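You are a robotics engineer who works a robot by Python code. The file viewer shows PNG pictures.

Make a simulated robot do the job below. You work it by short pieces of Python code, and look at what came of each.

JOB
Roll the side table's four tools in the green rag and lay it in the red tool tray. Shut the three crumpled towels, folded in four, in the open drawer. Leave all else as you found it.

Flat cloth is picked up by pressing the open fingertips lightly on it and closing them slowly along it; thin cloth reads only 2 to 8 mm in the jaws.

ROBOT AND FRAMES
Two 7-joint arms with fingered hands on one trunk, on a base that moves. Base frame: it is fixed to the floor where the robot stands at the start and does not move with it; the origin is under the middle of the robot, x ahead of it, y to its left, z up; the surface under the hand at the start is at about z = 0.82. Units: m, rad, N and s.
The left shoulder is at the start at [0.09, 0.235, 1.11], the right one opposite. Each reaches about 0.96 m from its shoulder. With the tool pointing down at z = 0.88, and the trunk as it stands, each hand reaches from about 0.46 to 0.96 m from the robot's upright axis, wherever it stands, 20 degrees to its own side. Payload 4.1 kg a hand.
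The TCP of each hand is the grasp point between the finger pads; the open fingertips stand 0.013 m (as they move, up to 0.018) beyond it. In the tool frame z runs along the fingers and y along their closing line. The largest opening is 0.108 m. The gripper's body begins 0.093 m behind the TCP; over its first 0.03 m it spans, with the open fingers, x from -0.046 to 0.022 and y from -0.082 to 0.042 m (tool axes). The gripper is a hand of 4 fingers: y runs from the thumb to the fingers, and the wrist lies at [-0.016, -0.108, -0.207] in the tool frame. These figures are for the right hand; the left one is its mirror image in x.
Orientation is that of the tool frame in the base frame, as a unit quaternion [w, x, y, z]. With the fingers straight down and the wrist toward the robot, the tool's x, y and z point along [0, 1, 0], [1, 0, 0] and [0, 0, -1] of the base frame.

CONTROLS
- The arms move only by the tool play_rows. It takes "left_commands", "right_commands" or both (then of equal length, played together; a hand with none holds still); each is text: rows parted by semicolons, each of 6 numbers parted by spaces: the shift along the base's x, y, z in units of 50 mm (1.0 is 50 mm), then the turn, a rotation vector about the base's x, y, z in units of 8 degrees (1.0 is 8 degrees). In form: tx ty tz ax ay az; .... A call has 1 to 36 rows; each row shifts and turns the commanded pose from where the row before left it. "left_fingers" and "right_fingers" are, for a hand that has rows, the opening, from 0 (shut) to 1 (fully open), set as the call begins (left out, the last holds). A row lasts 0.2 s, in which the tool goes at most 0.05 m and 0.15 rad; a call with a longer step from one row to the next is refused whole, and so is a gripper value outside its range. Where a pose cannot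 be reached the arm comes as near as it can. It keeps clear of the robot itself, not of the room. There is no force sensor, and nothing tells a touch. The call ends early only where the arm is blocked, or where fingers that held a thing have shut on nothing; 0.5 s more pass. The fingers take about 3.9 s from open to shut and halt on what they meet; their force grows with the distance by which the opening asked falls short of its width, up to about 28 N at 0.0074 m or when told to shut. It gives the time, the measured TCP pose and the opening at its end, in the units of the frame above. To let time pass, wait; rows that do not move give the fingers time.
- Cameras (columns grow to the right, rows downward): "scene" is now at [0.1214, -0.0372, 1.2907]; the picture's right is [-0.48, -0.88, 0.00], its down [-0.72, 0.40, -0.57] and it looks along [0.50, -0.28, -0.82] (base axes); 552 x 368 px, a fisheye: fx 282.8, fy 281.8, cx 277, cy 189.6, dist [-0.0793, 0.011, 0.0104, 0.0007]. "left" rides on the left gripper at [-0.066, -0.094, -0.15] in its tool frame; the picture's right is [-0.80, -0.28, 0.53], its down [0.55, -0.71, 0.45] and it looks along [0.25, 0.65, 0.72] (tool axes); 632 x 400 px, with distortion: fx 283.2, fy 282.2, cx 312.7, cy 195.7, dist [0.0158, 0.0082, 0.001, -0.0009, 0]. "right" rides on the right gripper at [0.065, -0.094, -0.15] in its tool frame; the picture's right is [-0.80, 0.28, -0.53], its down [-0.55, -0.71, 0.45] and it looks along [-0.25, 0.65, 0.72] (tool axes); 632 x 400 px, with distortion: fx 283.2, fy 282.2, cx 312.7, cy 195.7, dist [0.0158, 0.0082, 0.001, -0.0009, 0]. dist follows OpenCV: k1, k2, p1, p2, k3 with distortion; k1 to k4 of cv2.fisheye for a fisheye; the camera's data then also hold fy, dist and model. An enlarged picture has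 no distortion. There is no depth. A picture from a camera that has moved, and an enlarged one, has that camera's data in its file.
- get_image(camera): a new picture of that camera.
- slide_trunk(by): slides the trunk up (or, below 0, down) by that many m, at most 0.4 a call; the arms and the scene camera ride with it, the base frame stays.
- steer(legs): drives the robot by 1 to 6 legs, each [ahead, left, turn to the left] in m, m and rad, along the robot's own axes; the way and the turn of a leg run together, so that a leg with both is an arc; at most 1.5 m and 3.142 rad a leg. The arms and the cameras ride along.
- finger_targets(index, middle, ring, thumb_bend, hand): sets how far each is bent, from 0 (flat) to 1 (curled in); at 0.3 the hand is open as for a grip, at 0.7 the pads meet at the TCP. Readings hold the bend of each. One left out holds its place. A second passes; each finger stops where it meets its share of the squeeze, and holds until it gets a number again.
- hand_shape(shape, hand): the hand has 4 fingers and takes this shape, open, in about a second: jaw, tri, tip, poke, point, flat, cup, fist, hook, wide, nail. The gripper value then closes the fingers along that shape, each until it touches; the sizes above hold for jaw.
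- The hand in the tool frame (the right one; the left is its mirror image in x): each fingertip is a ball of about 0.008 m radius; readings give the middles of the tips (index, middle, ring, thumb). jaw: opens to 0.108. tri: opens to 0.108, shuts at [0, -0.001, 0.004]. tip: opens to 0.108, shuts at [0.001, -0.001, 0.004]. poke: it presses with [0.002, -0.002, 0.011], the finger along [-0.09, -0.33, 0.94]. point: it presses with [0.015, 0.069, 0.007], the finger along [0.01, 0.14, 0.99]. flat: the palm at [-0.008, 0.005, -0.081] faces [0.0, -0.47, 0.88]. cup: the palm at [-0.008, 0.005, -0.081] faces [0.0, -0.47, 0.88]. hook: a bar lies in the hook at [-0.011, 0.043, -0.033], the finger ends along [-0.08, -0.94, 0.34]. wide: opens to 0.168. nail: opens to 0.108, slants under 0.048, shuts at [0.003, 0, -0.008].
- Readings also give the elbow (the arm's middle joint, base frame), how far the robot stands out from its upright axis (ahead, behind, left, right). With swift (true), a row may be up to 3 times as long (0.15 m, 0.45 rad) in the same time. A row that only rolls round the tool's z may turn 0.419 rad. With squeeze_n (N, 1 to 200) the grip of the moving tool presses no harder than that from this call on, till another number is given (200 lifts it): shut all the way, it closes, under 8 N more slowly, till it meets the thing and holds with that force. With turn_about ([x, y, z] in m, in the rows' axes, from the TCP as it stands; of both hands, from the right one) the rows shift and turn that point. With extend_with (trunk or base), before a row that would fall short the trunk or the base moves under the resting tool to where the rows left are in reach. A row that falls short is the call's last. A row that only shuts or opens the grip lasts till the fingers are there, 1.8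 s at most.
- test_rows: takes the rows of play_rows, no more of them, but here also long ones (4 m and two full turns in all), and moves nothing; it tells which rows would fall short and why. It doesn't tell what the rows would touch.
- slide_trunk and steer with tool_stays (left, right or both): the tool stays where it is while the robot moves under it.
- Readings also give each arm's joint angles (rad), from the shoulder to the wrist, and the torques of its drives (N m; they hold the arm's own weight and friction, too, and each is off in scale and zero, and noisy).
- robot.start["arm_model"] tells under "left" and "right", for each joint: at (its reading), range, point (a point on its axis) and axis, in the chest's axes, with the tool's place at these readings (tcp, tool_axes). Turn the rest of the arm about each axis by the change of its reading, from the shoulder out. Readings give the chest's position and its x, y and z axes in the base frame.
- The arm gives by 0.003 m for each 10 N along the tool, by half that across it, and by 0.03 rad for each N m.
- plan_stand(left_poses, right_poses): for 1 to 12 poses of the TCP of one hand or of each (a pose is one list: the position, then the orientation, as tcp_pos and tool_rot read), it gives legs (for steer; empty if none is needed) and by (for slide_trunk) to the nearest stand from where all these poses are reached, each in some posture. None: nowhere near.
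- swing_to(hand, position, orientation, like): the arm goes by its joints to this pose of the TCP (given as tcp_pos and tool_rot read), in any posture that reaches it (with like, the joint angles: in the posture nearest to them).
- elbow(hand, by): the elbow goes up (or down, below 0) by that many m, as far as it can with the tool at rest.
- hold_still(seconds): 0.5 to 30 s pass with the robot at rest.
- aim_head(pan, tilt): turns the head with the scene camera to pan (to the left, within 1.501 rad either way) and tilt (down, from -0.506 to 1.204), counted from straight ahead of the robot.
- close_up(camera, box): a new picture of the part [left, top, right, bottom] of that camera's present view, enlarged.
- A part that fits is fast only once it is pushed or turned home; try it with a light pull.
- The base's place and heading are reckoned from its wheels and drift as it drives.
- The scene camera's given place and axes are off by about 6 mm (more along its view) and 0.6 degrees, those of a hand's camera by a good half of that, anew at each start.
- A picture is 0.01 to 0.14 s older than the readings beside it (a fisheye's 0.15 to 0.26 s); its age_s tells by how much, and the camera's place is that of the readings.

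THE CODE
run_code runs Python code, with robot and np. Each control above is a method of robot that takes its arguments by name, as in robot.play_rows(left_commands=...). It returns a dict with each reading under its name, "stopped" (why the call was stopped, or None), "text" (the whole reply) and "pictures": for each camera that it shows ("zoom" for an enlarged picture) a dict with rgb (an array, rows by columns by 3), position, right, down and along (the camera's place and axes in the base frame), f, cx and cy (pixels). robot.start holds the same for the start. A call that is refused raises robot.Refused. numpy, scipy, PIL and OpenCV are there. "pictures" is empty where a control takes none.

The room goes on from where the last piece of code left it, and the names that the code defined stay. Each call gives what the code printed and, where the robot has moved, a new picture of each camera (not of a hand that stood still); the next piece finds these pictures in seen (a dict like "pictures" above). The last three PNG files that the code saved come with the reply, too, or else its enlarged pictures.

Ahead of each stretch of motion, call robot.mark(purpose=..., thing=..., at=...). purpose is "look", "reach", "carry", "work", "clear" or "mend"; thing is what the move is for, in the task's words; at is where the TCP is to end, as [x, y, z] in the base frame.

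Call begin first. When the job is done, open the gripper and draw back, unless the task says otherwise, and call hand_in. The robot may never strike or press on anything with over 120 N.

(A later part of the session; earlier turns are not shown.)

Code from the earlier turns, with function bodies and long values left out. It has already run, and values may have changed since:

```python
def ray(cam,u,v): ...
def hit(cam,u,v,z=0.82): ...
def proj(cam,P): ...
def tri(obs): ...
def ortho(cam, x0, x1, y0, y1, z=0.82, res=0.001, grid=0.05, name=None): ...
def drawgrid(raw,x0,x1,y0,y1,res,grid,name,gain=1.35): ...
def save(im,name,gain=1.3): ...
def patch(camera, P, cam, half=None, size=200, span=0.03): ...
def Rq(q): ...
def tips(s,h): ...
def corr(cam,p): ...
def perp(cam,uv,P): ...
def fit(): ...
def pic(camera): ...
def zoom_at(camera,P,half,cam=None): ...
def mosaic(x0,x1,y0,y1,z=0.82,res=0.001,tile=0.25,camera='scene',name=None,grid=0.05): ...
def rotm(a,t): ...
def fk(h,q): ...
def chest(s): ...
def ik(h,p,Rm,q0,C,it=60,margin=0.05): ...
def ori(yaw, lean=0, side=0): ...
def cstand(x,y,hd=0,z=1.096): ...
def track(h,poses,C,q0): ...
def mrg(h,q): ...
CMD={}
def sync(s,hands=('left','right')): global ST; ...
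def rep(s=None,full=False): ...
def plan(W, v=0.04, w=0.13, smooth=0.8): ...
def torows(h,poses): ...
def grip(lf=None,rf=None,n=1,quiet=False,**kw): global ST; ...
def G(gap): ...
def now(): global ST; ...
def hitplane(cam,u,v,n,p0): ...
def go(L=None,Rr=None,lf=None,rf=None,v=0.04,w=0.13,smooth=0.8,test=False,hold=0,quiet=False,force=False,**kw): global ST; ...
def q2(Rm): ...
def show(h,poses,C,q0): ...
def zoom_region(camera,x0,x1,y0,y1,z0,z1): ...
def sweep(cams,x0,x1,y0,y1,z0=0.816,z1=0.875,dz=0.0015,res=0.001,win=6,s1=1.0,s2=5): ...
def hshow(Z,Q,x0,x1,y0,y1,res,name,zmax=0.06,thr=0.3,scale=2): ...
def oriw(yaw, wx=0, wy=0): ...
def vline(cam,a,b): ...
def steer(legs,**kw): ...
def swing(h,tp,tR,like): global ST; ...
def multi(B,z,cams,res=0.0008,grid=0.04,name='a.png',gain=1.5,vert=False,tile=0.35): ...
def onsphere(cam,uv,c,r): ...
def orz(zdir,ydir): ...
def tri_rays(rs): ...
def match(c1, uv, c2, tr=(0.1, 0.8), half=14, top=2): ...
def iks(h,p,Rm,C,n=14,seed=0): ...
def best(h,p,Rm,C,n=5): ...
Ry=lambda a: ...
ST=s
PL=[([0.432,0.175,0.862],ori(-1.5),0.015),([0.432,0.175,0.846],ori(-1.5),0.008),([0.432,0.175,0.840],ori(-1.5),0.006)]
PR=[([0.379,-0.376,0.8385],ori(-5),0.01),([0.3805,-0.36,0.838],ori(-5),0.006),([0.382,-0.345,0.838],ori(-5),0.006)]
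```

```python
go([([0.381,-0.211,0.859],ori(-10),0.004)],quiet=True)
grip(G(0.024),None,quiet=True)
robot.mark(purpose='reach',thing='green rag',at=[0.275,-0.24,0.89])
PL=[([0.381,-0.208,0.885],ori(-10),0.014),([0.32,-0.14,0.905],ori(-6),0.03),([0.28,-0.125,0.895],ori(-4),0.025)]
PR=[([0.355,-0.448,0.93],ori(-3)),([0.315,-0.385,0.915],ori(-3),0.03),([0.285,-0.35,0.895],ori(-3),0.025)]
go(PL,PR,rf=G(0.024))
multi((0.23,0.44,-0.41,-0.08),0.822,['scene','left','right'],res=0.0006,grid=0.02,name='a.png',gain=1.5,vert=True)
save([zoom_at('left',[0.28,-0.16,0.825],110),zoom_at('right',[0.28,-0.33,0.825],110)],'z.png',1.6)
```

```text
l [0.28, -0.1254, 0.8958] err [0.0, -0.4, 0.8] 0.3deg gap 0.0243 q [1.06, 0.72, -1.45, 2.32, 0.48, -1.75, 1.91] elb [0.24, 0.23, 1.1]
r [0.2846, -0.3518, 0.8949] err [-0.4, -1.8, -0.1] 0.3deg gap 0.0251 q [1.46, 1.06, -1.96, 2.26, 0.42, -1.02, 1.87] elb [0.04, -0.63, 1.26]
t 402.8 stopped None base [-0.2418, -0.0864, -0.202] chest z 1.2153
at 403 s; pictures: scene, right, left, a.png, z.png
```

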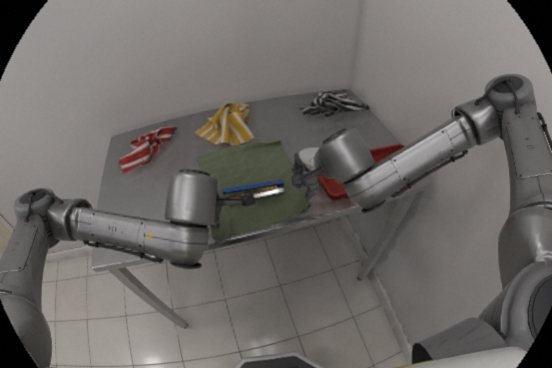

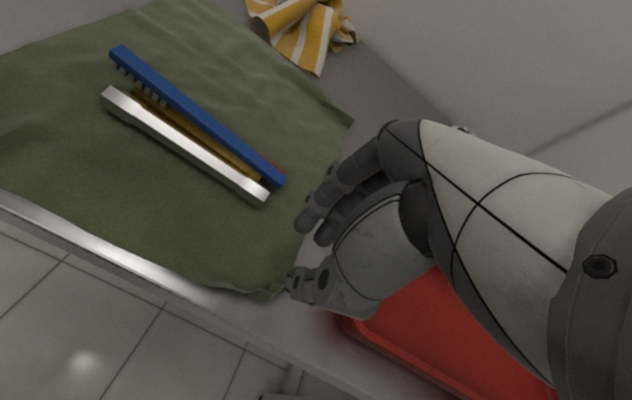

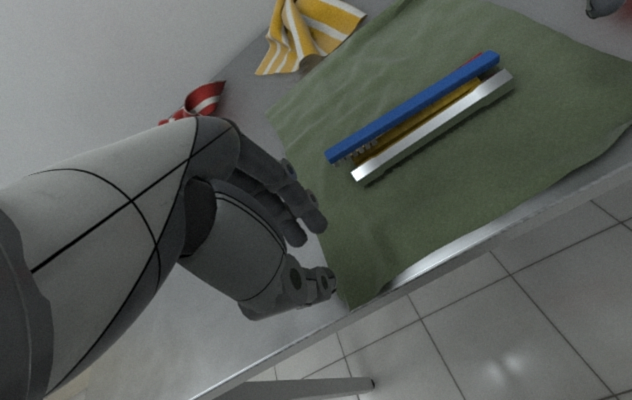

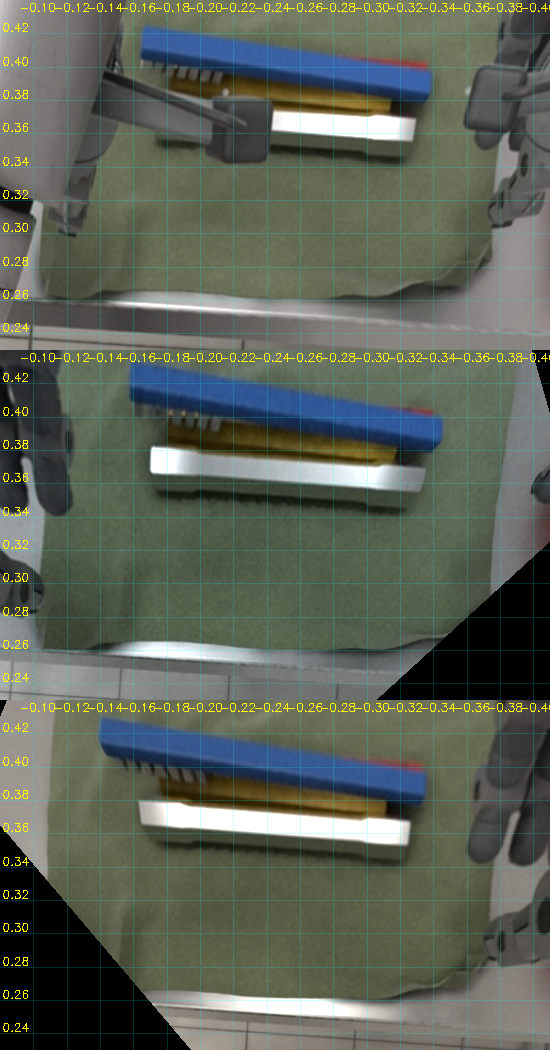

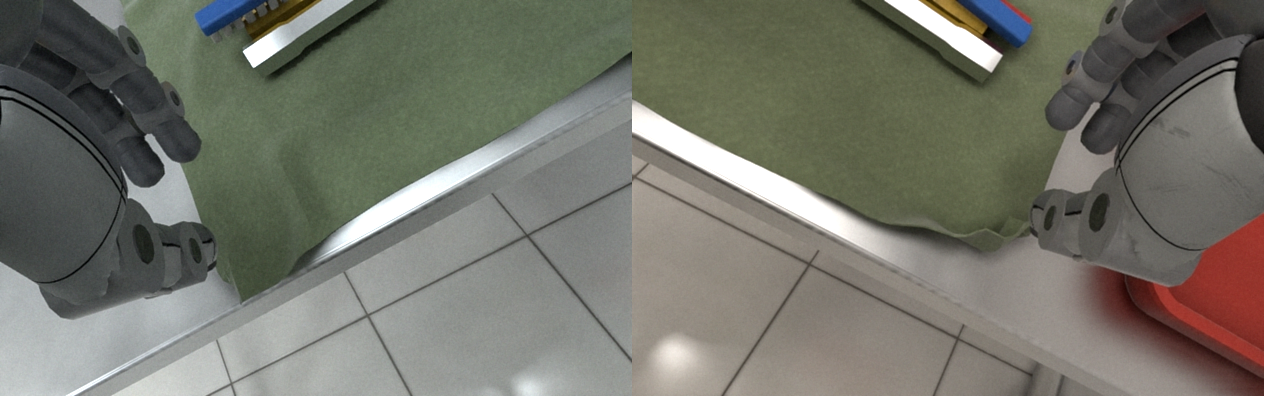

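```python
robot.mark(purpose='reach',thing='green rag',at=[0.279,-0.24,0.832])
oA=ori(-3)
PL=[([0.2795,-0.124,0.85],oA,0.02),([0.2795,-0.124,0.8315],oA,0.007)]
PR=[([0.281,-0.353,0.85],oA,0.02),([0.281,-0.353,0.8318],oA,0.007)]
go(PL,PR,lf=G(0.019),rf=G(0.023));rep(full=True)
save([zoom_at('left',[0.28,-0.13,0.825],90),zoom_at('right',[0.28,-0.35,0.825],90)],'z0.png',1.8)
```

```text
l [0.2793, -0.1246, 0.8333] err [-0.2, -0.6, 1.8] 0.2deg gap 0.0205 q [0.98, 0.68, -1.53, 2.21, 0.35, -1.68, 1.93] elb [0.22, 0.23, 1.06]
r [0.2813, -0.3548, 0.8333] err [0.3, -1.8, 1.5] 0.4deg gap 0.0232 q [1.31, 1.0, -1.96, 2.16, 0.28, -1.01, 1.9] elb [0.04, -0.63, 1.21]
t 404.7 stopped None base [-0.2418, -0.0864, -0.202] chest z 1.2163
l [0.2793, -0.1246, 0.8333] err [-0.2, -0.6, 1.8] 0.2deg gap 0.0205 q [0.98, 0.68, -1.53, 2.21, 0.35, -1.68, 1.93] elb [0.22, 0.23, 1.06]
   tips [[-0.0093, 0.017, 0.0039], [0.0095, 0.0168, 0.0038], [0.0267, 0.0175, 0.0014], [0.0004, -0.0168, 0.0031]] bend [0.63, 0.63, 0.63, 0.62] tq [19.78, 4.31, 5.76, 6.29, -1.02, -0.14, 0.0]
r [0.2813, -0.3548, 0.8333] err [0.3, -1.8, 1.5] 0.4deg gap 0.0232 q [1.31, 1.0, -1.96, 2.16, 0.28, -1.01, 1.9] elb [0.04, -0.63, 1.21]
   tips [[0.0087, 0.017, 0.0044], [-0.0104, 0.0195, 0.0037], [-0.0279, 0.0172, 0.0001], [-0.0009, -0.0175, 0.003]] bend [0.62, 0.62, 0.63, 0.61] tq [16.23, 7.28, 5.49, 2.22, -0.58, -0.04, 0.0]
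t 404.7 stopped None base [-0.2418, -0.0864, -0.202] chest z 1.2163
at 405 s; pictures: scene, right, left, z0.png
```

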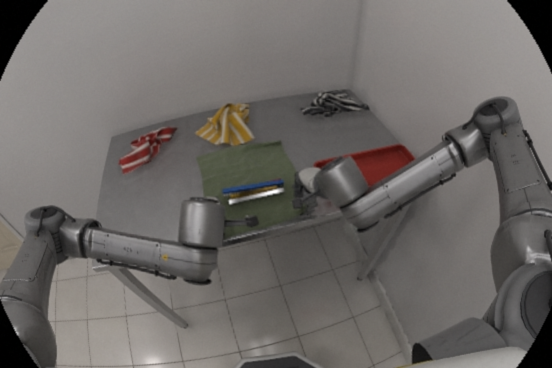

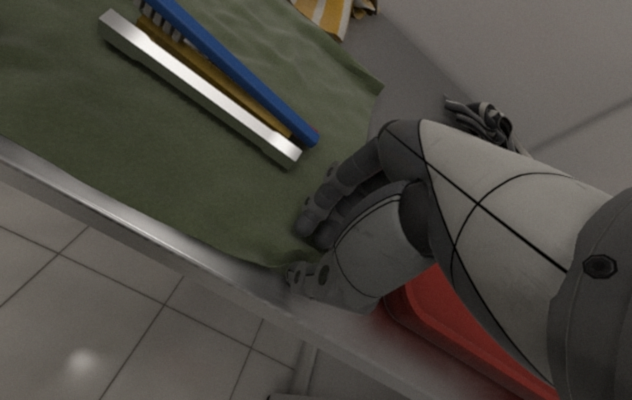

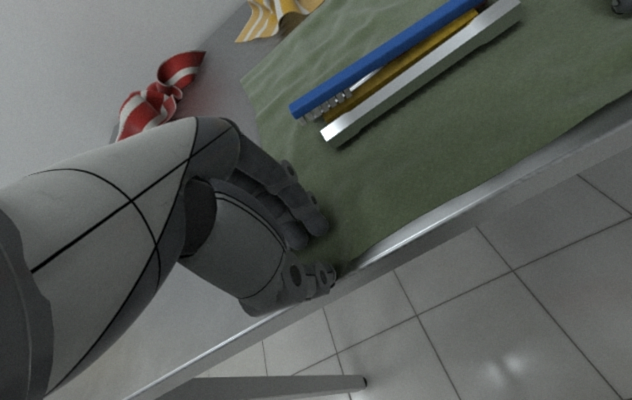

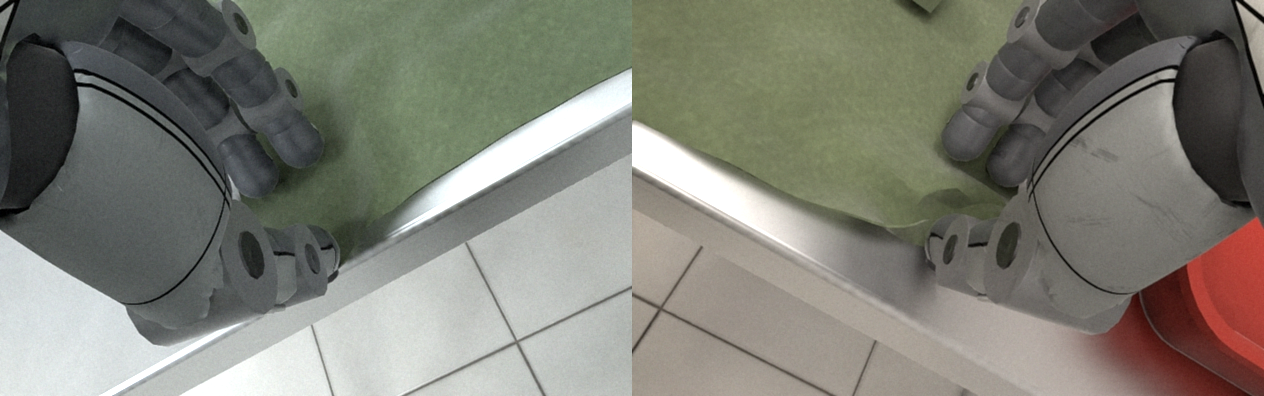

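```python
robot.mark(purpose='work',thing='green rag',at=[0.33,-0.24,0.885])
go([([0.284,-0.124,0.8315],oA,0.001)],[([0.286,-0.353,0.8318],oA,0.001)],lf=0,rf=0,squeeze_n=15,hold=2,quiet=True);rep(full=True)
PL=[([0.292,-0.123,0.852],oA,0.008),([0.312,-0.123,0.876],ori(-3,-4),0.01),([0.342,-0.123,0.892],ori(-3,-9),0.01)]
PR=[([0.292,-0.354,0.852],oA,0.008),([0.308,-0.354,0.874],ori(-3,-4),0.01),([0.335,-0.355,0.888],ori(-3,-9),0.01)]
go(PL,PR)
save([zoom_at('left',[0.35,-0.2,0.85],130),zoom_at('right',[0.35,-0.29,0.85],130)],'z0.png',1.8)
save(zoom_at('scene',[0.37,-0.245,0.85],55),'z1.png',1.6)
```

```text
l [0.2831, -0.1245, 0.8332] err [-0.9, -0.5, 1.7] 0.3deg gap 0.0 q [0.98, 0.69, -1.53, 2.2, 0.35, -1.67, 1.92] elb [0.22, 0.23, 1.07]
   tips [[-0.0098, 0.0039, 0.0048], [0.0102, -0.0039, 0.0022], [0.027, 0.0002, -0.0005], [-0.0017, -0.0015, 0.004]] bend [0.68, 0.73, 0.72, 0.7] tq [19.46, 4.61, 5.83, 5.82, -1.01, -0.23, 0.01]
r [0.2856, -0.3551, 0.8331] err [-0.4, -2.1, 1.3] 0.3deg gap 0.0042 q [1.31, 1.0, -1.96, 2.14, 0.29, -1.0, 1.89] elb [0.04, -0.63, 1.21]
   tips [[0.01, 0.0086, 0.004], [-0.0098, 0.0067, 0.0025], [-0.0277, 0.0052, 0.0014], [0.0025, -0.0031, 0.001]] bend [0.7, 0.7, 0.71, 0.71] tq [17.39, 7.71, 6.5, 2.17, -0.83, -0.13, 0.03]
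t 408.4 stopped None base [-0.2418, -0.0864, -0.202] chest z 1.2162
l [0.3422, -0.1242, 0.8925] err [0.2, -1.2, 0.5] 0.2deg gap 0.0 q [1.11, 0.76, -1.35, 2.12, 0.73, -1.57, 1.75] elb [0.25, 0.24, 1.12]
r [0.3352, -0.3565, 0.8879] err [0.2, -1.5, -0.1] 0.3deg gap 0.0034 q [1.57, 0.96, -1.98, 2.04, 0.78, -0.85, 1.66] elb [0.07, -0.6, 1.29]
t 412.1 stopped None base [-0.2418, -0.0864, -0.202] chest z 1.2159
at 412 s; pictures: scene, right, left, z0.png, z1.png
```

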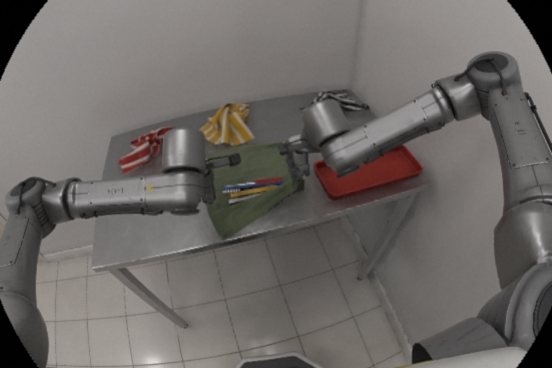

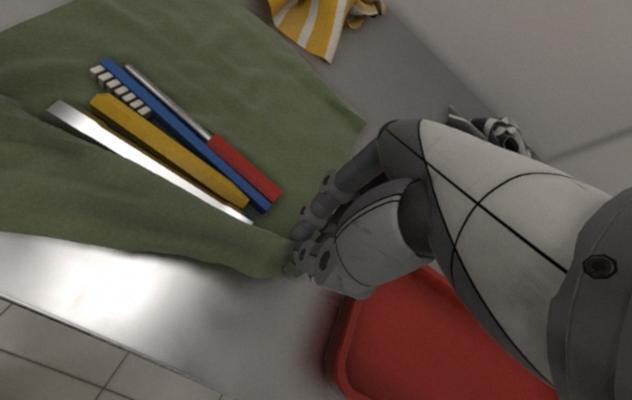

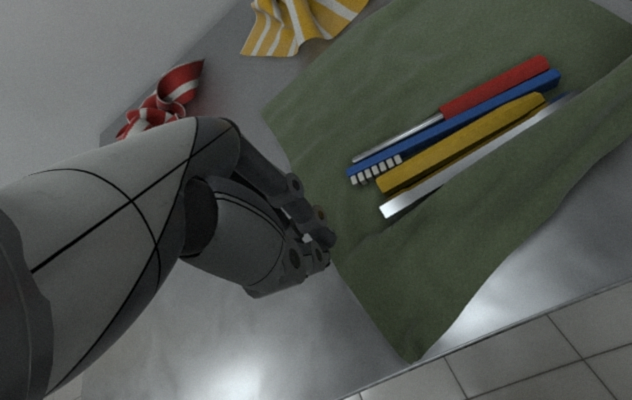

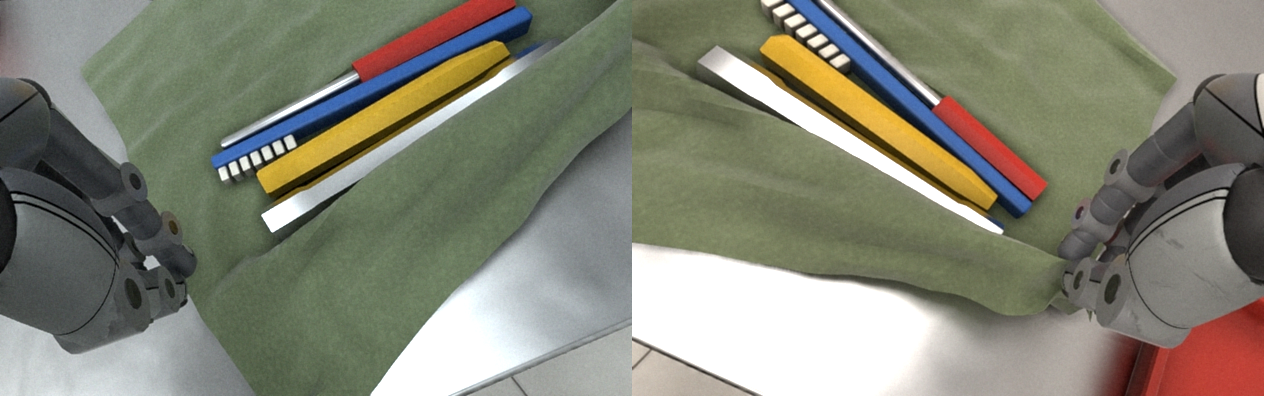

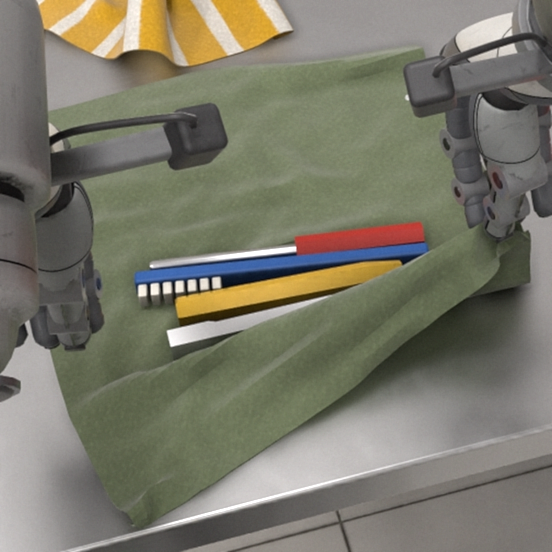

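```python
multi((0.23,0.46,-0.41,-0.08),0.822,['scene','left','right'],res=0.0006,grid=0.02,name='a.png',gain=1.5,vert=True)
B=(0.25,0.46,-0.38,-0.09)
cams=[zoom_region(c,*B,0.82,0.87) for c in ('scene','left','right')]
Z,Q=sweep(cams,*B,z0=0.816,z1=0.89)
hshow(Z,Q,*B,0.001,'b.png',zmax=0.06,scale=3)
```

```text
at 417 s; pictures: a.png, b.png
```

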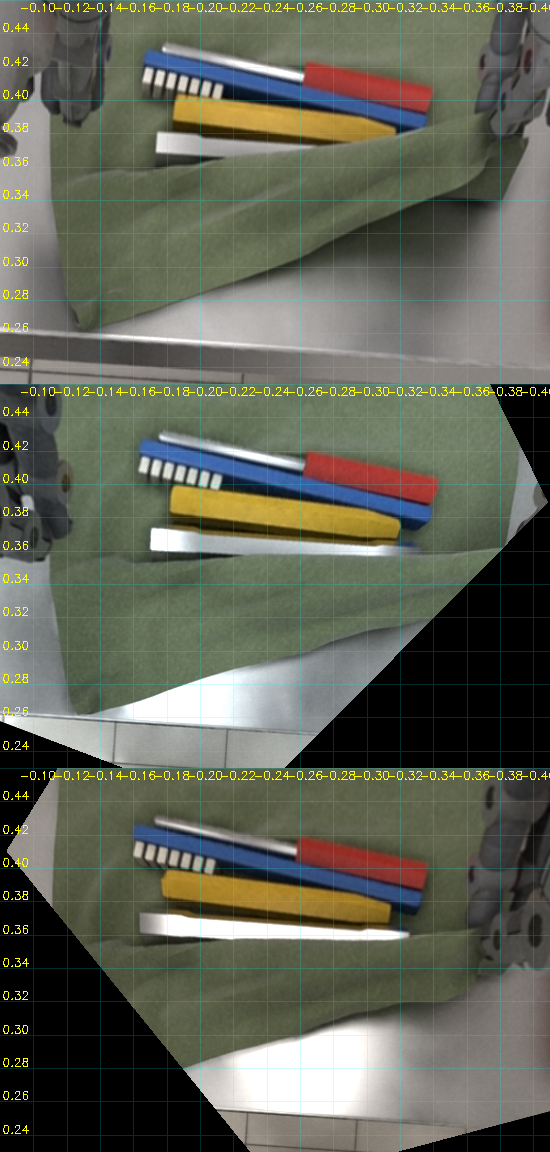

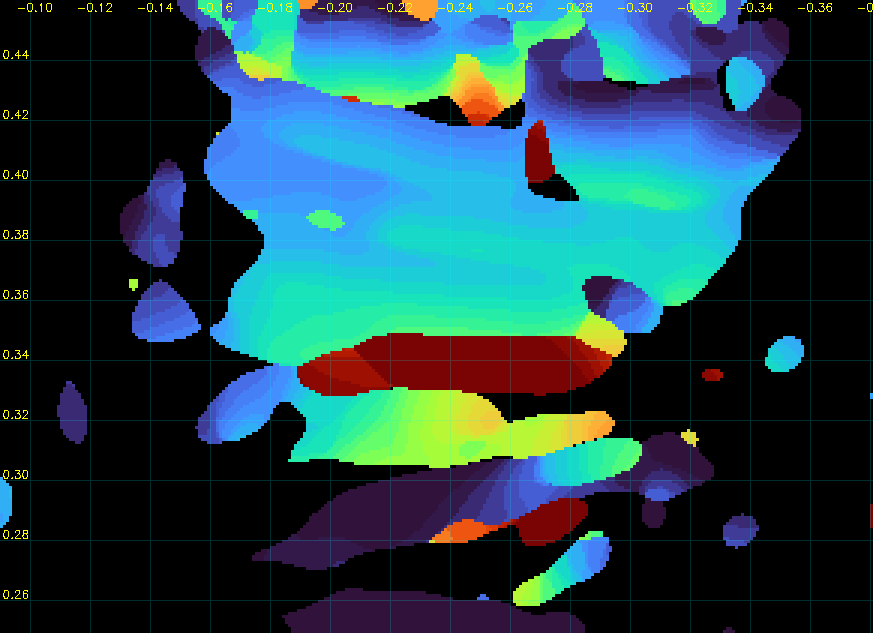

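```python
robot.mark(purpose='mend',thing='green rag',at=[0.293,-0.139,0.832])
oB=ori(0)
go([([0.30,-0.137,0.865],oB,0.012),([0.2925,-0.139,0.845],oB,0.012),([0.2925,-0.139,0.8313],oB,0.006)],lf=G(0.027));rep(full=True)
save([zoom_at('left',[0.29,-0.14,0.825],90)],'z0.png',1.8)
```

```text
l [0.2928, -0.1403, 0.8335] err [0.3, -1.3, 2.2] 0.1deg gap 0.0266 q [1.0, 0.64, -1.52, 2.15, 0.39, -1.69, 1.96] elb [0.23, 0.21, 1.07]
r [0.3352, -0.357, 0.8879] err [0.2, -2.0, -0.1] 0.4deg gap 0.0034 q [1.57, 0.96, -1.98, 2.04, 0.78, -0.85, 1.66] elb [0.07, -0.6, 1.29]
t 419.8 stopped None base [-0.2418, -0.0864, -0.202] chest z 1.216
l [0.2928, -0.1403, 0.8335] err [0.3, -1.3, 2.2] 0.1deg gap 0.0266 q [1.0, 0.64, -1.52, 2.15, 0.39, -1.69, 1.96] elb [0.23, 0.21, 1.07]
   tips [[-0.009, 0.0211, 0.0043], [0.01, 0.0213, 0.0036], [0.0276, 0.0221, -0.0007], [0.0009, -0.0218, 0.0037]] bend [0.6, 0.6, 0.6, 0.6] tq [19.76, 4.18, 5.41, 5.62, -0.75, -0.11, -0.02]
r [0.3352, -0.357, 0.8879] err [0.2, -2.0, -0.1] 0.4deg gap 0.0034 q [1.57, 0.96, -1.98, 2.04, 0.78, -0.85, 1.66] elb [0.07, -0.6, 1.29]
   tips [[0.0091, 0.0088, 0.0031], [-0.0098, 0.0067, 0.0025], [-0.0282, 0.0046, 0.0018], [0.0025, -0.0031, 0.001]] bend [0.69, 0.7, 0.71, 0.71] tq [20.67, 6.65, 8.12, -0.39, -1.04, 0.02, 0.03]
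t 419.8 stopped None base [-0.2418, -0.0864, -0.202] chest z 1.216
at 420 s; pictures: scene, left, z0.png
```

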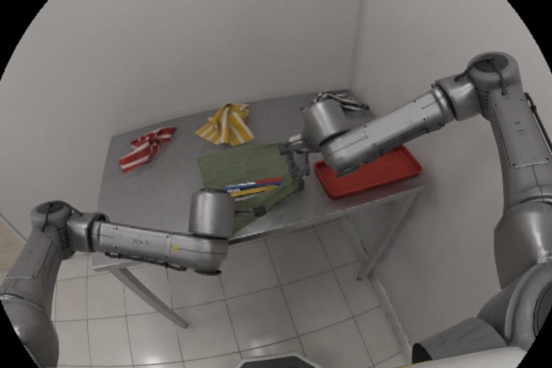

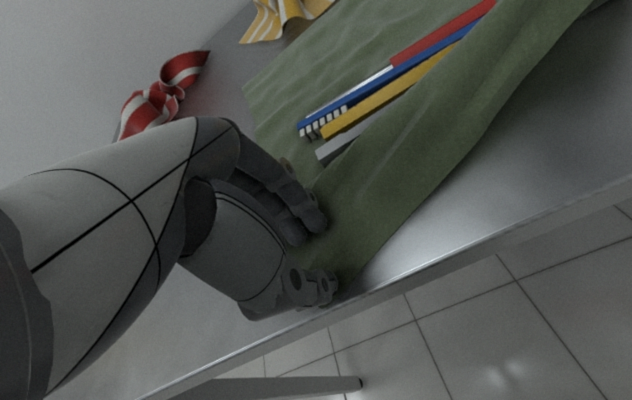

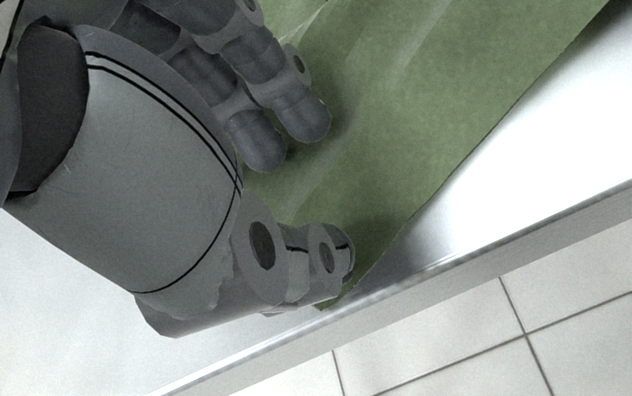

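```python
robot.mark(purpose='work',thing='green rag',at=[0.34,-0.13,0.885])
go([([0.2955,-0.139,0.8313],oB,0.001)],lf=0,squeeze_n=15,hold=3,quiet=True);rep(full=True)
go([([0.302,-0.135,0.853],oB,0.008),([0.32,-0.13,0.872],ori(-2,-4),0.01),([0.343,-0.127,0.884],ori(-3,-9),0.01)])
save([zoom_at('left',[0.35,-0.2,0.85],130),zoom_at('right',[0.35,-0.29,0.85],130)],'z0.png',1.8)
save(zoom_at('scene',[0.37,-0.245,0.85],55),'z1.png',1.6)
```

```text
l [0.2948, -0.1406, 0.8341] err [-0.7, -1.6, 2.8] 0.2deg gap 0.0 q [1.01, 0.64, -1.52, 2.15, 0.39, -1.69, 1.96] elb [0.23, 0.21, 1.07]
   tips [[-0.0098, 0.0012, 0.0036], [0.0085, 0.002, 0.0049], [0.0268, 0.0005, -0.0006], [-0.001, -0.0101, 0.0035]] bend [0.7, 0.71, 0.72, 0.7] tq [18.38, 4.7, 4.6, 4.58, -0.41, -0.27, -0.06]
r [0.335, -0.357, 0.8881] err [0.0, -2.0, 0.1] 0.4deg gap 0.0034 q [1.57, 0.96, -1.98, 2.04, 0.78, -0.85, 1.66] elb [0.07, -0.6, 1.29]
   tips [[0.0091, 0.0088, 0.0031], [-0.0098, 0.0067, 0.0025], [-0.0282, 0.0046, 0.0018], [0.0025, -0.0031, 0.001]] bend [0.69, 0.7, 0.71, 0.71] tq [20.9, 7.54, 8.1, -0.52, -1.1, -0.08, 0.1]
t 423.3 stopped None base [-0.2418, -0.0864, -0.202] chest z 1.216
l [0.3432, -0.1283, 0.8844] err [0.2, -1.3, 0.4] 0.2deg gap 0.0 q [1.11, 0.74, -1.36, 2.1, 0.72, -1.56, 1.75] elb [0.25, 0.23, 1.12]
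r [0.3353, -0.3569, 0.888] err [0.3, -1.9, 0.0] 0.3deg gap 0.0034 q [1.57, 0.96, -1.98, 2.04, 0.78, -0.85, 1.66] elb [0.07, -0.6, 1.29]
t 426.0 stopped None base [-0.2418, -0.0864, -0.202] chest z 1.2156
at 426 s; pictures: scene, left, z0.png, z1.png
```

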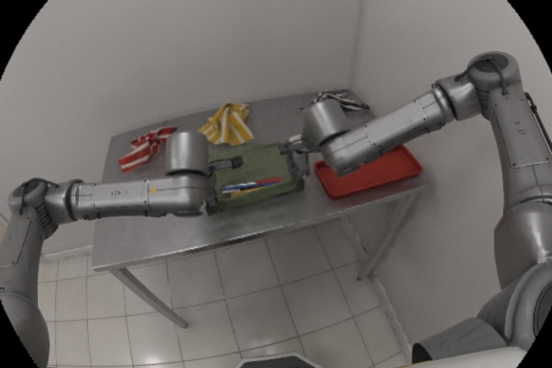

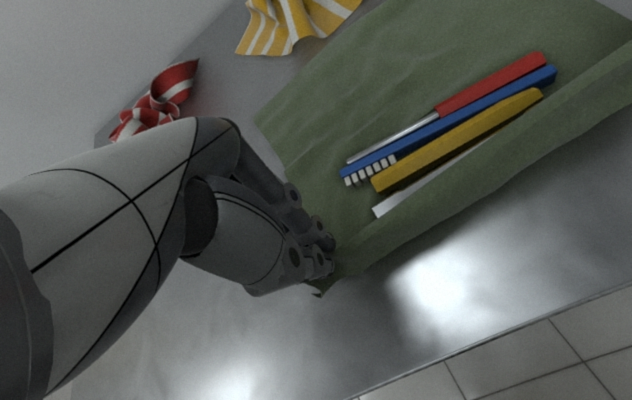

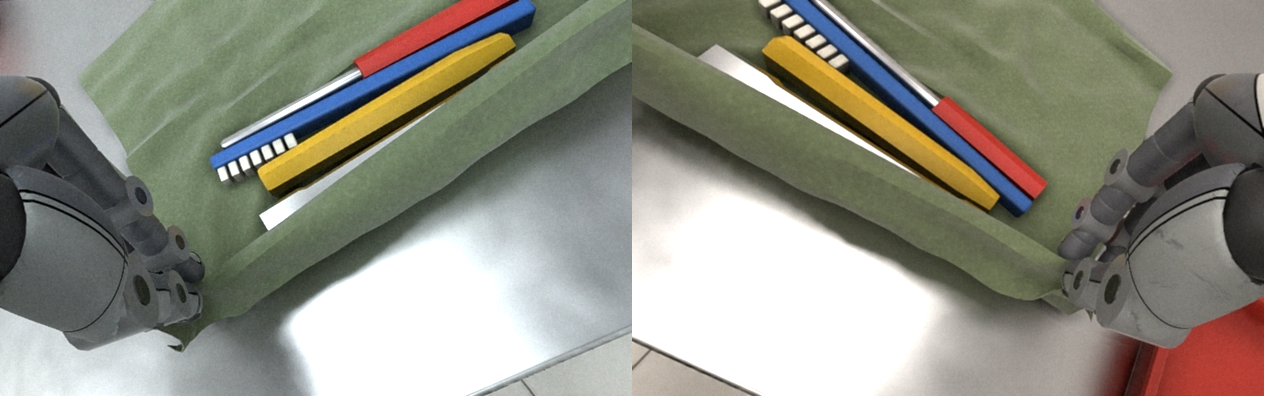

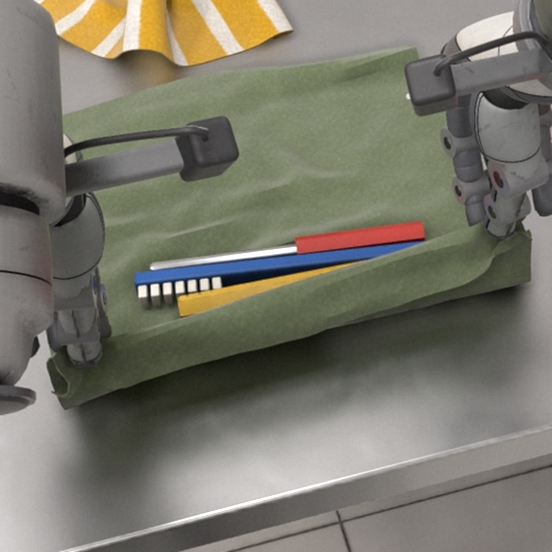

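```python
robot.mark(purpose='work',thing='green rag',at=[0.37,-0.24,0.905])
PL=[([0.356,-0.124,0.898],ori(-3,-11),0.006),([0.372,-0.123,0.905],ori(-3,-13),0.006)]
PR=[([0.347,-0.357,0.90],ori(-3,-11),0.006),([0.361,-0.358,0.905],ori(-3,-13),0.006)]
go(PL,PR)
save([zoom_at('left',[0.38,-0.2,0.85],130),zoom_at('right',[0.38,-0.29,0.85],130)],'z0.png',1.8)
save(zoom_at('scene',[0.39,-0.245,0.85],55),'z1.png',1.6)
```

```text
l [0.3723, -0.125, 0.9054] err [0.3, -2.0, 0.4] 0.3deg gap 0.0 q [1.16, 0.76, -1.31, 2.01, 0.87, -1.52, 1.65] elb [0.25, 0.23, 1.14]
r [0.3616, -0.3598, 0.9045] err [0.6, -1.8, -0.5] 0.2deg gap 0.0034 q [1.65, 0.91, -1.99, 1.93, 1.04, -0.8, 1.49] elb [0.09, -0.58, 1.31]
t 428.7 stopped None base [-0.2418, -0.0864, -0.202] chest z 1.2161
at 429 s; pictures: scene, right, left, z0.png, z1.png
```

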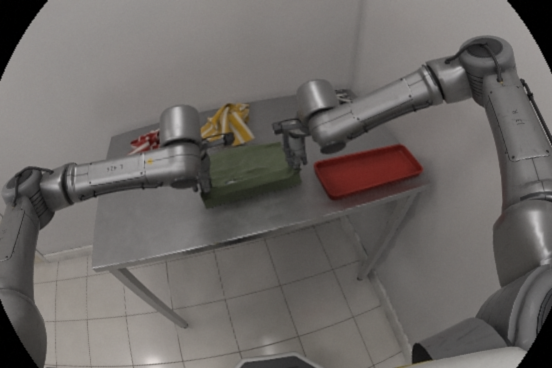

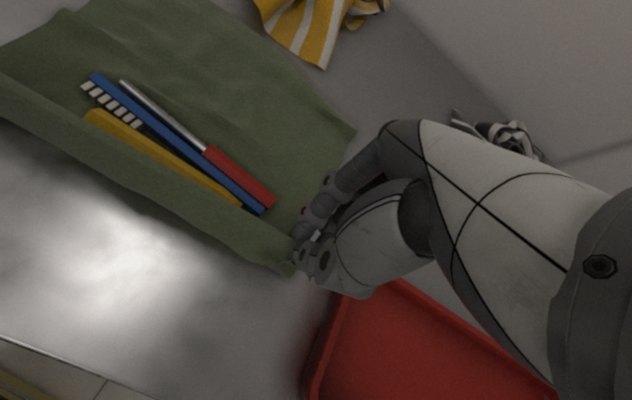

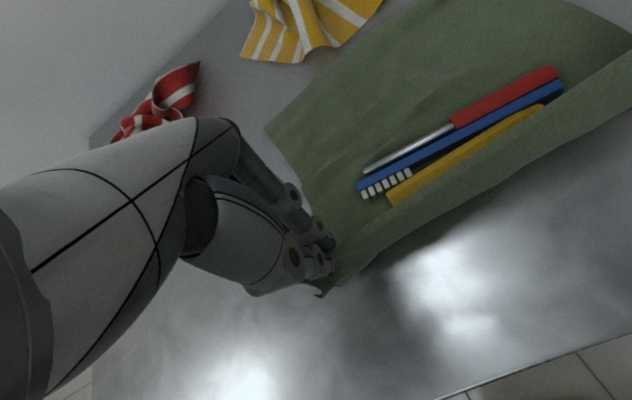

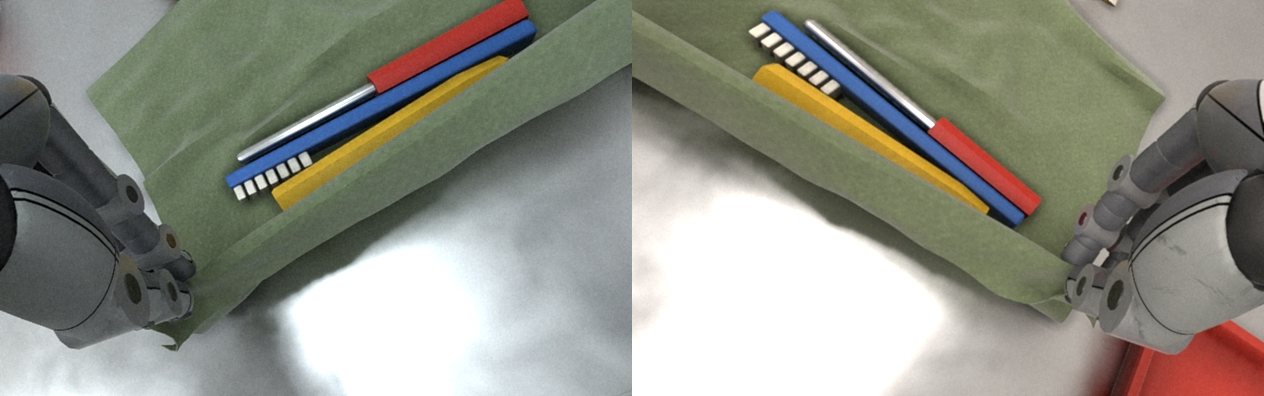

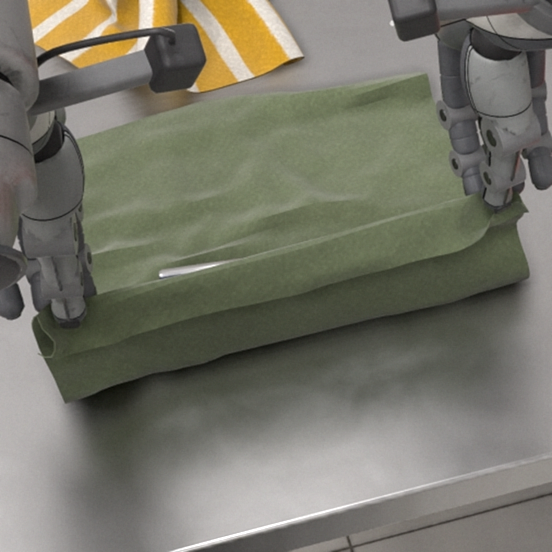

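```python
multi((0.32,0.61,-0.41,-0.08),0.829,['left','right'],res=0.0006,grid=0.02,name='a.png',gain=1.6)
multi((0.32,0.61,-0.41,-0.08),0.822,['scene'],res=0.0006,grid=0.02,name='b.png',gain=1.5)
```

```text
at 433 s; pictures: a.png, b.png
```

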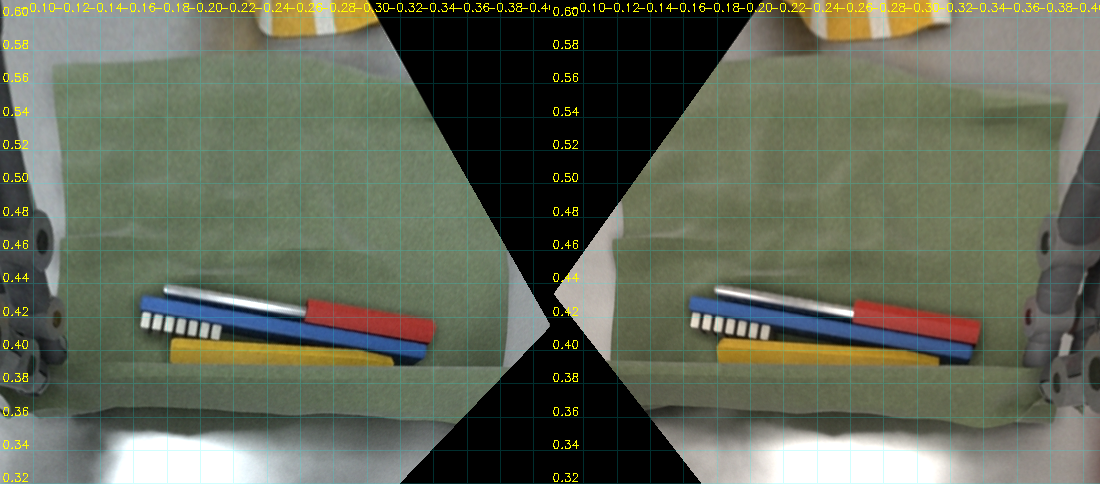

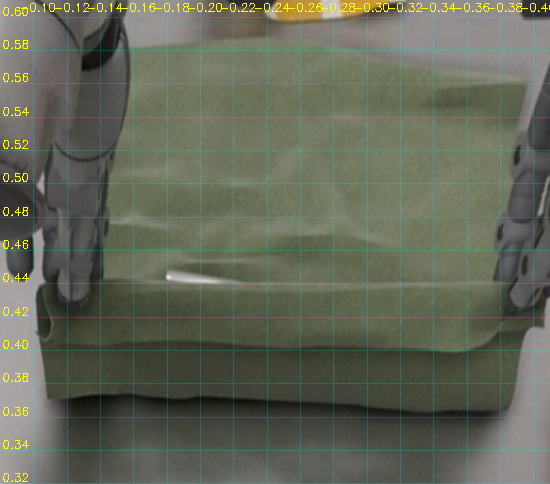

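```python
robot.mark(purpose='work',thing='green rag',at=[0.42,-0.24,0.848])
PL=[([0.397,-0.123,0.898],ori(-3,-17),0.008),([0.418,-0.123,0.88],ori(-3,-22),0.008),([0.43,-0.123,0.86],ori(-3,-25),0.008),([0.432,-0.123,0.847],ori(-3,-25),0.006)]
PR=[([0.386,-0.358,0.898],ori(-3,-17),0.008),([0.406,-0.358,0.88],ori(-3,-22),0.008),([0.418,-0.358,0.86],ori(-3,-25),0.008),([0.42,-0.358,0.847],ori(-3,-25),0.006)]
C=chest(ST);show('right',PR,C,ST['right_joint angles'])
go(PL,PR)
save([zoom_at('left',[0.41,-0.2,0.84],130),zoom_at('right',[0.41,-0.29,0.84],130)],'z0.png',1.8)
save(zoom_at('scene',[0.41,-0.245,0.84],55),'z1.png',1.6)
```

```text
r [ 0.39 -0.36  0.9 ] err 0.000 [ 1.65  0.82 -1.98  1.77  1.26 -0.78  1.31] elb [ 0.11 -0.55  1.3 ]
r [ 0.41 -0.36  0.88] err 0.000 [ 1.63  0.73 -1.95  1.59  1.48 -0.8   1.1 ] elb [ 0.13 -0.53  1.29]
r [ 0.42 -0.36  0.86] err 0.000 [ 1.58  0.67 -1.91  1.45  1.58 -0.85  0.98] elb [ 0.14 -0.51  1.26]
r [ 0.42 -0.36  0.85] err 0.000 [ 1.55  0.65 -1.9   1.43  1.56 -0.85  0.97] elb [ 0.14 -0.51  1.25]
l [0.432, -0.1242, 0.8471] err [0.0, -1.2, 0.1] 0.5deg gap 0.0 q [1.17, 0.65, -1.3, 1.6, 1.09, -1.37, 1.36] elb [0.26, 0.2, 1.13]
r [0.4206, -0.3592, 0.8468] err [0.6, -1.2, -0.2] 0.3deg gap 0.0034 q [1.59, 0.65, -1.96, 1.45, 1.58, -0.8, 0.99] elb [0.14, -0.51, 1.26]
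t 436.8 stopped None base [-0.2418, -0.0864, -0.202] chest z 1.2156
at 437 s; pictures: scene, right, left, z0.png, z1.png
```

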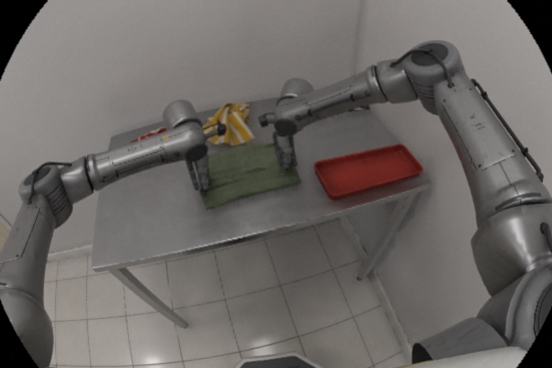

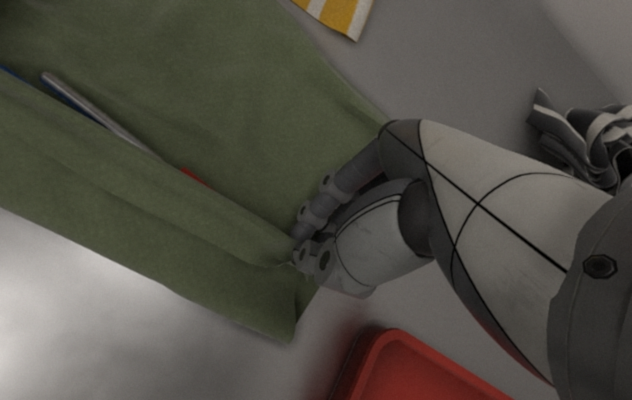

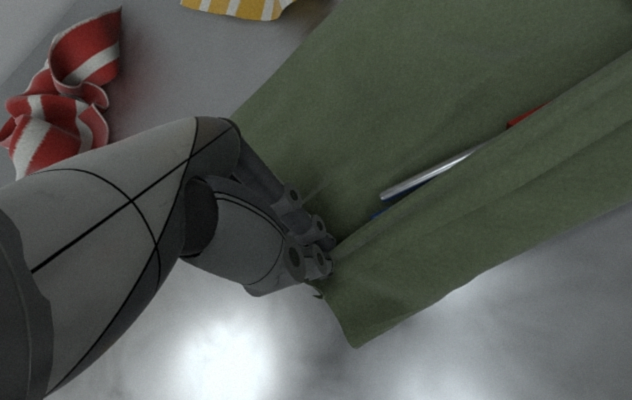

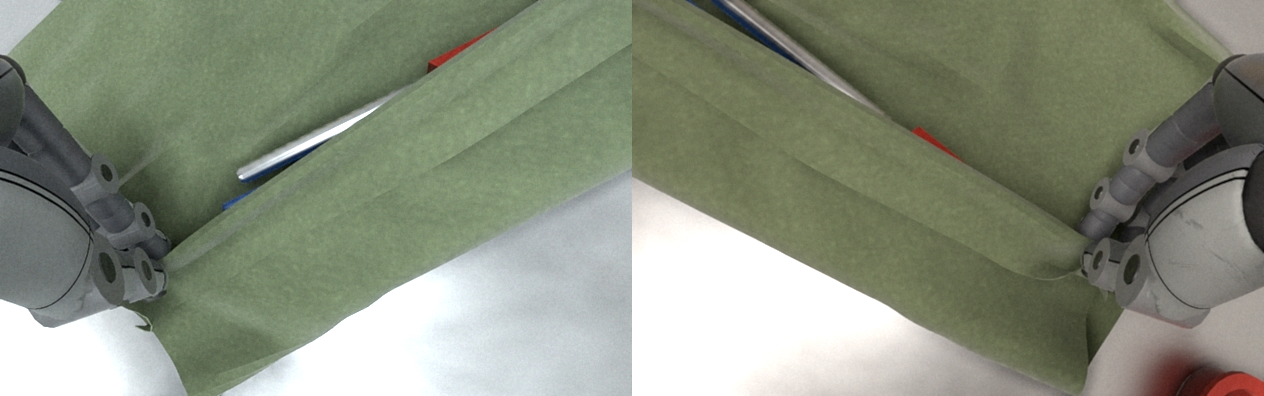

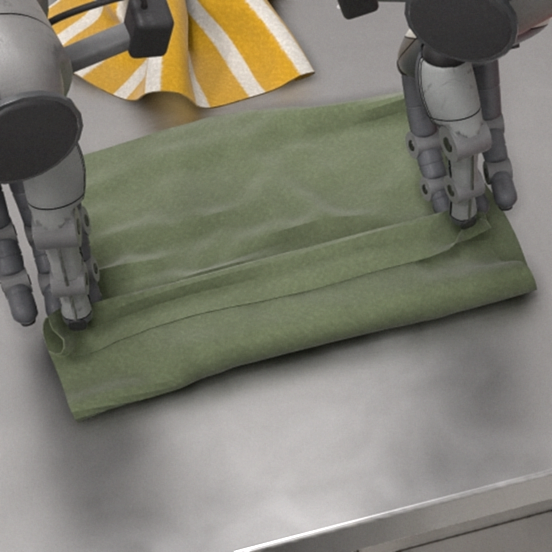

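```python
multi((0.33,0.48,-0.41,-0.08),0.84,['scene','left','right'],res=0.0005,grid=0.02,name='a.png',gain=1.6,vert=True)
B=(0.33,0.48,-0.40,-0.09)
cams=[zoom_region(c,*B,0.82,0.86) for c in ('scene','left','right')]
Z,Q=sweep(cams,*B,z0=0.816,z1=0.87)
hshow(Z,Q,*B,0.001,'b.png',zmax=0.04,scale=3)
```

```text
at 442 s; pictures: a.png, b.png
```

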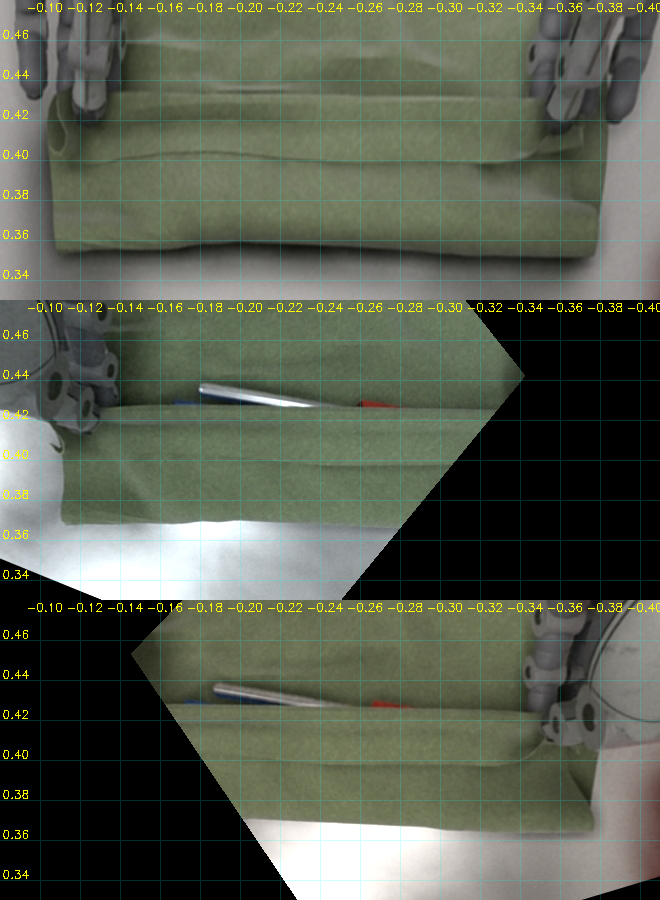

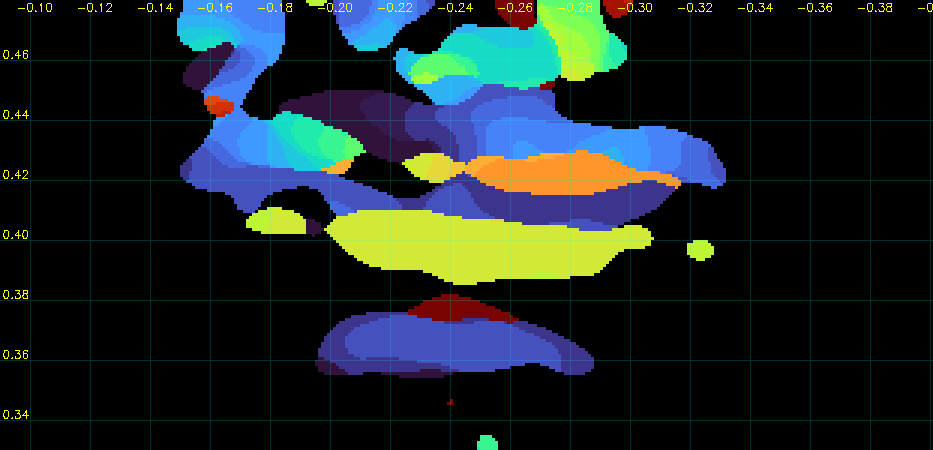

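```python
go([([0.444,-0.123,0.845],ori(-3,-25),0.005)],[([0.425,-0.358,0.845],ori(-3,-25),0.005)],quiet=True)
grip(G(0.02),G(0.02),quiet=True)
robot.mark(purpose='reach',thing='green rag',at=[0.545,-0.245,0.88])
PL=[([0.452,-0.119,0.875],ori(-3,-22),0.014),([0.50,-0.127,0.893],ori(-3,-10),0.025),([0.54,-0.135,0.885],ori(-3),0.02)]
PR=[([0.433,-0.362,0.875],ori(-3,-22),0.014),([0.485,-0.364,0.893],ori(-3,-10),0.025),([0.525,-0.365,0.885],ori(-3),0.02)]
go(PL,PR,lf=G(0.026),rf=G(0.026))
multi((0.33,0.62,-0.42,-0.08),0.822,['scene'],res=0.0005,grid=0.02,name='a.png',gain=1.5)
multi((0.48,0.62,-0.42,-0.08),0.822,['left','right'],res=0.0005,grid=0.02,name='b.png',gain=1.6,vert=True)
```

```text
l [0.5401, -0.1364, 0.8851] err [0.1, -1.4, 0.1] 0.2deg gap 0.0258 q [1.2, 0.63, -1.36, 1.49, 0.68, -1.21, 1.45] elb [0.26, 0.18, 1.13]
r [0.5256, -0.3669, 0.8849] err [0.6, -1.9, -0.1] 0.1deg gap 0.0258 q [1.54, 0.66, -1.96, 1.39, 0.97, -0.6, 1.41] elb [0.14, -0.52, 1.25]
t 450.8 stopped None base [-0.2418, -0.0864, -0.202] chest z 1.2168
at 451 s; pictures: scene, right, left, a.png, b.png
```

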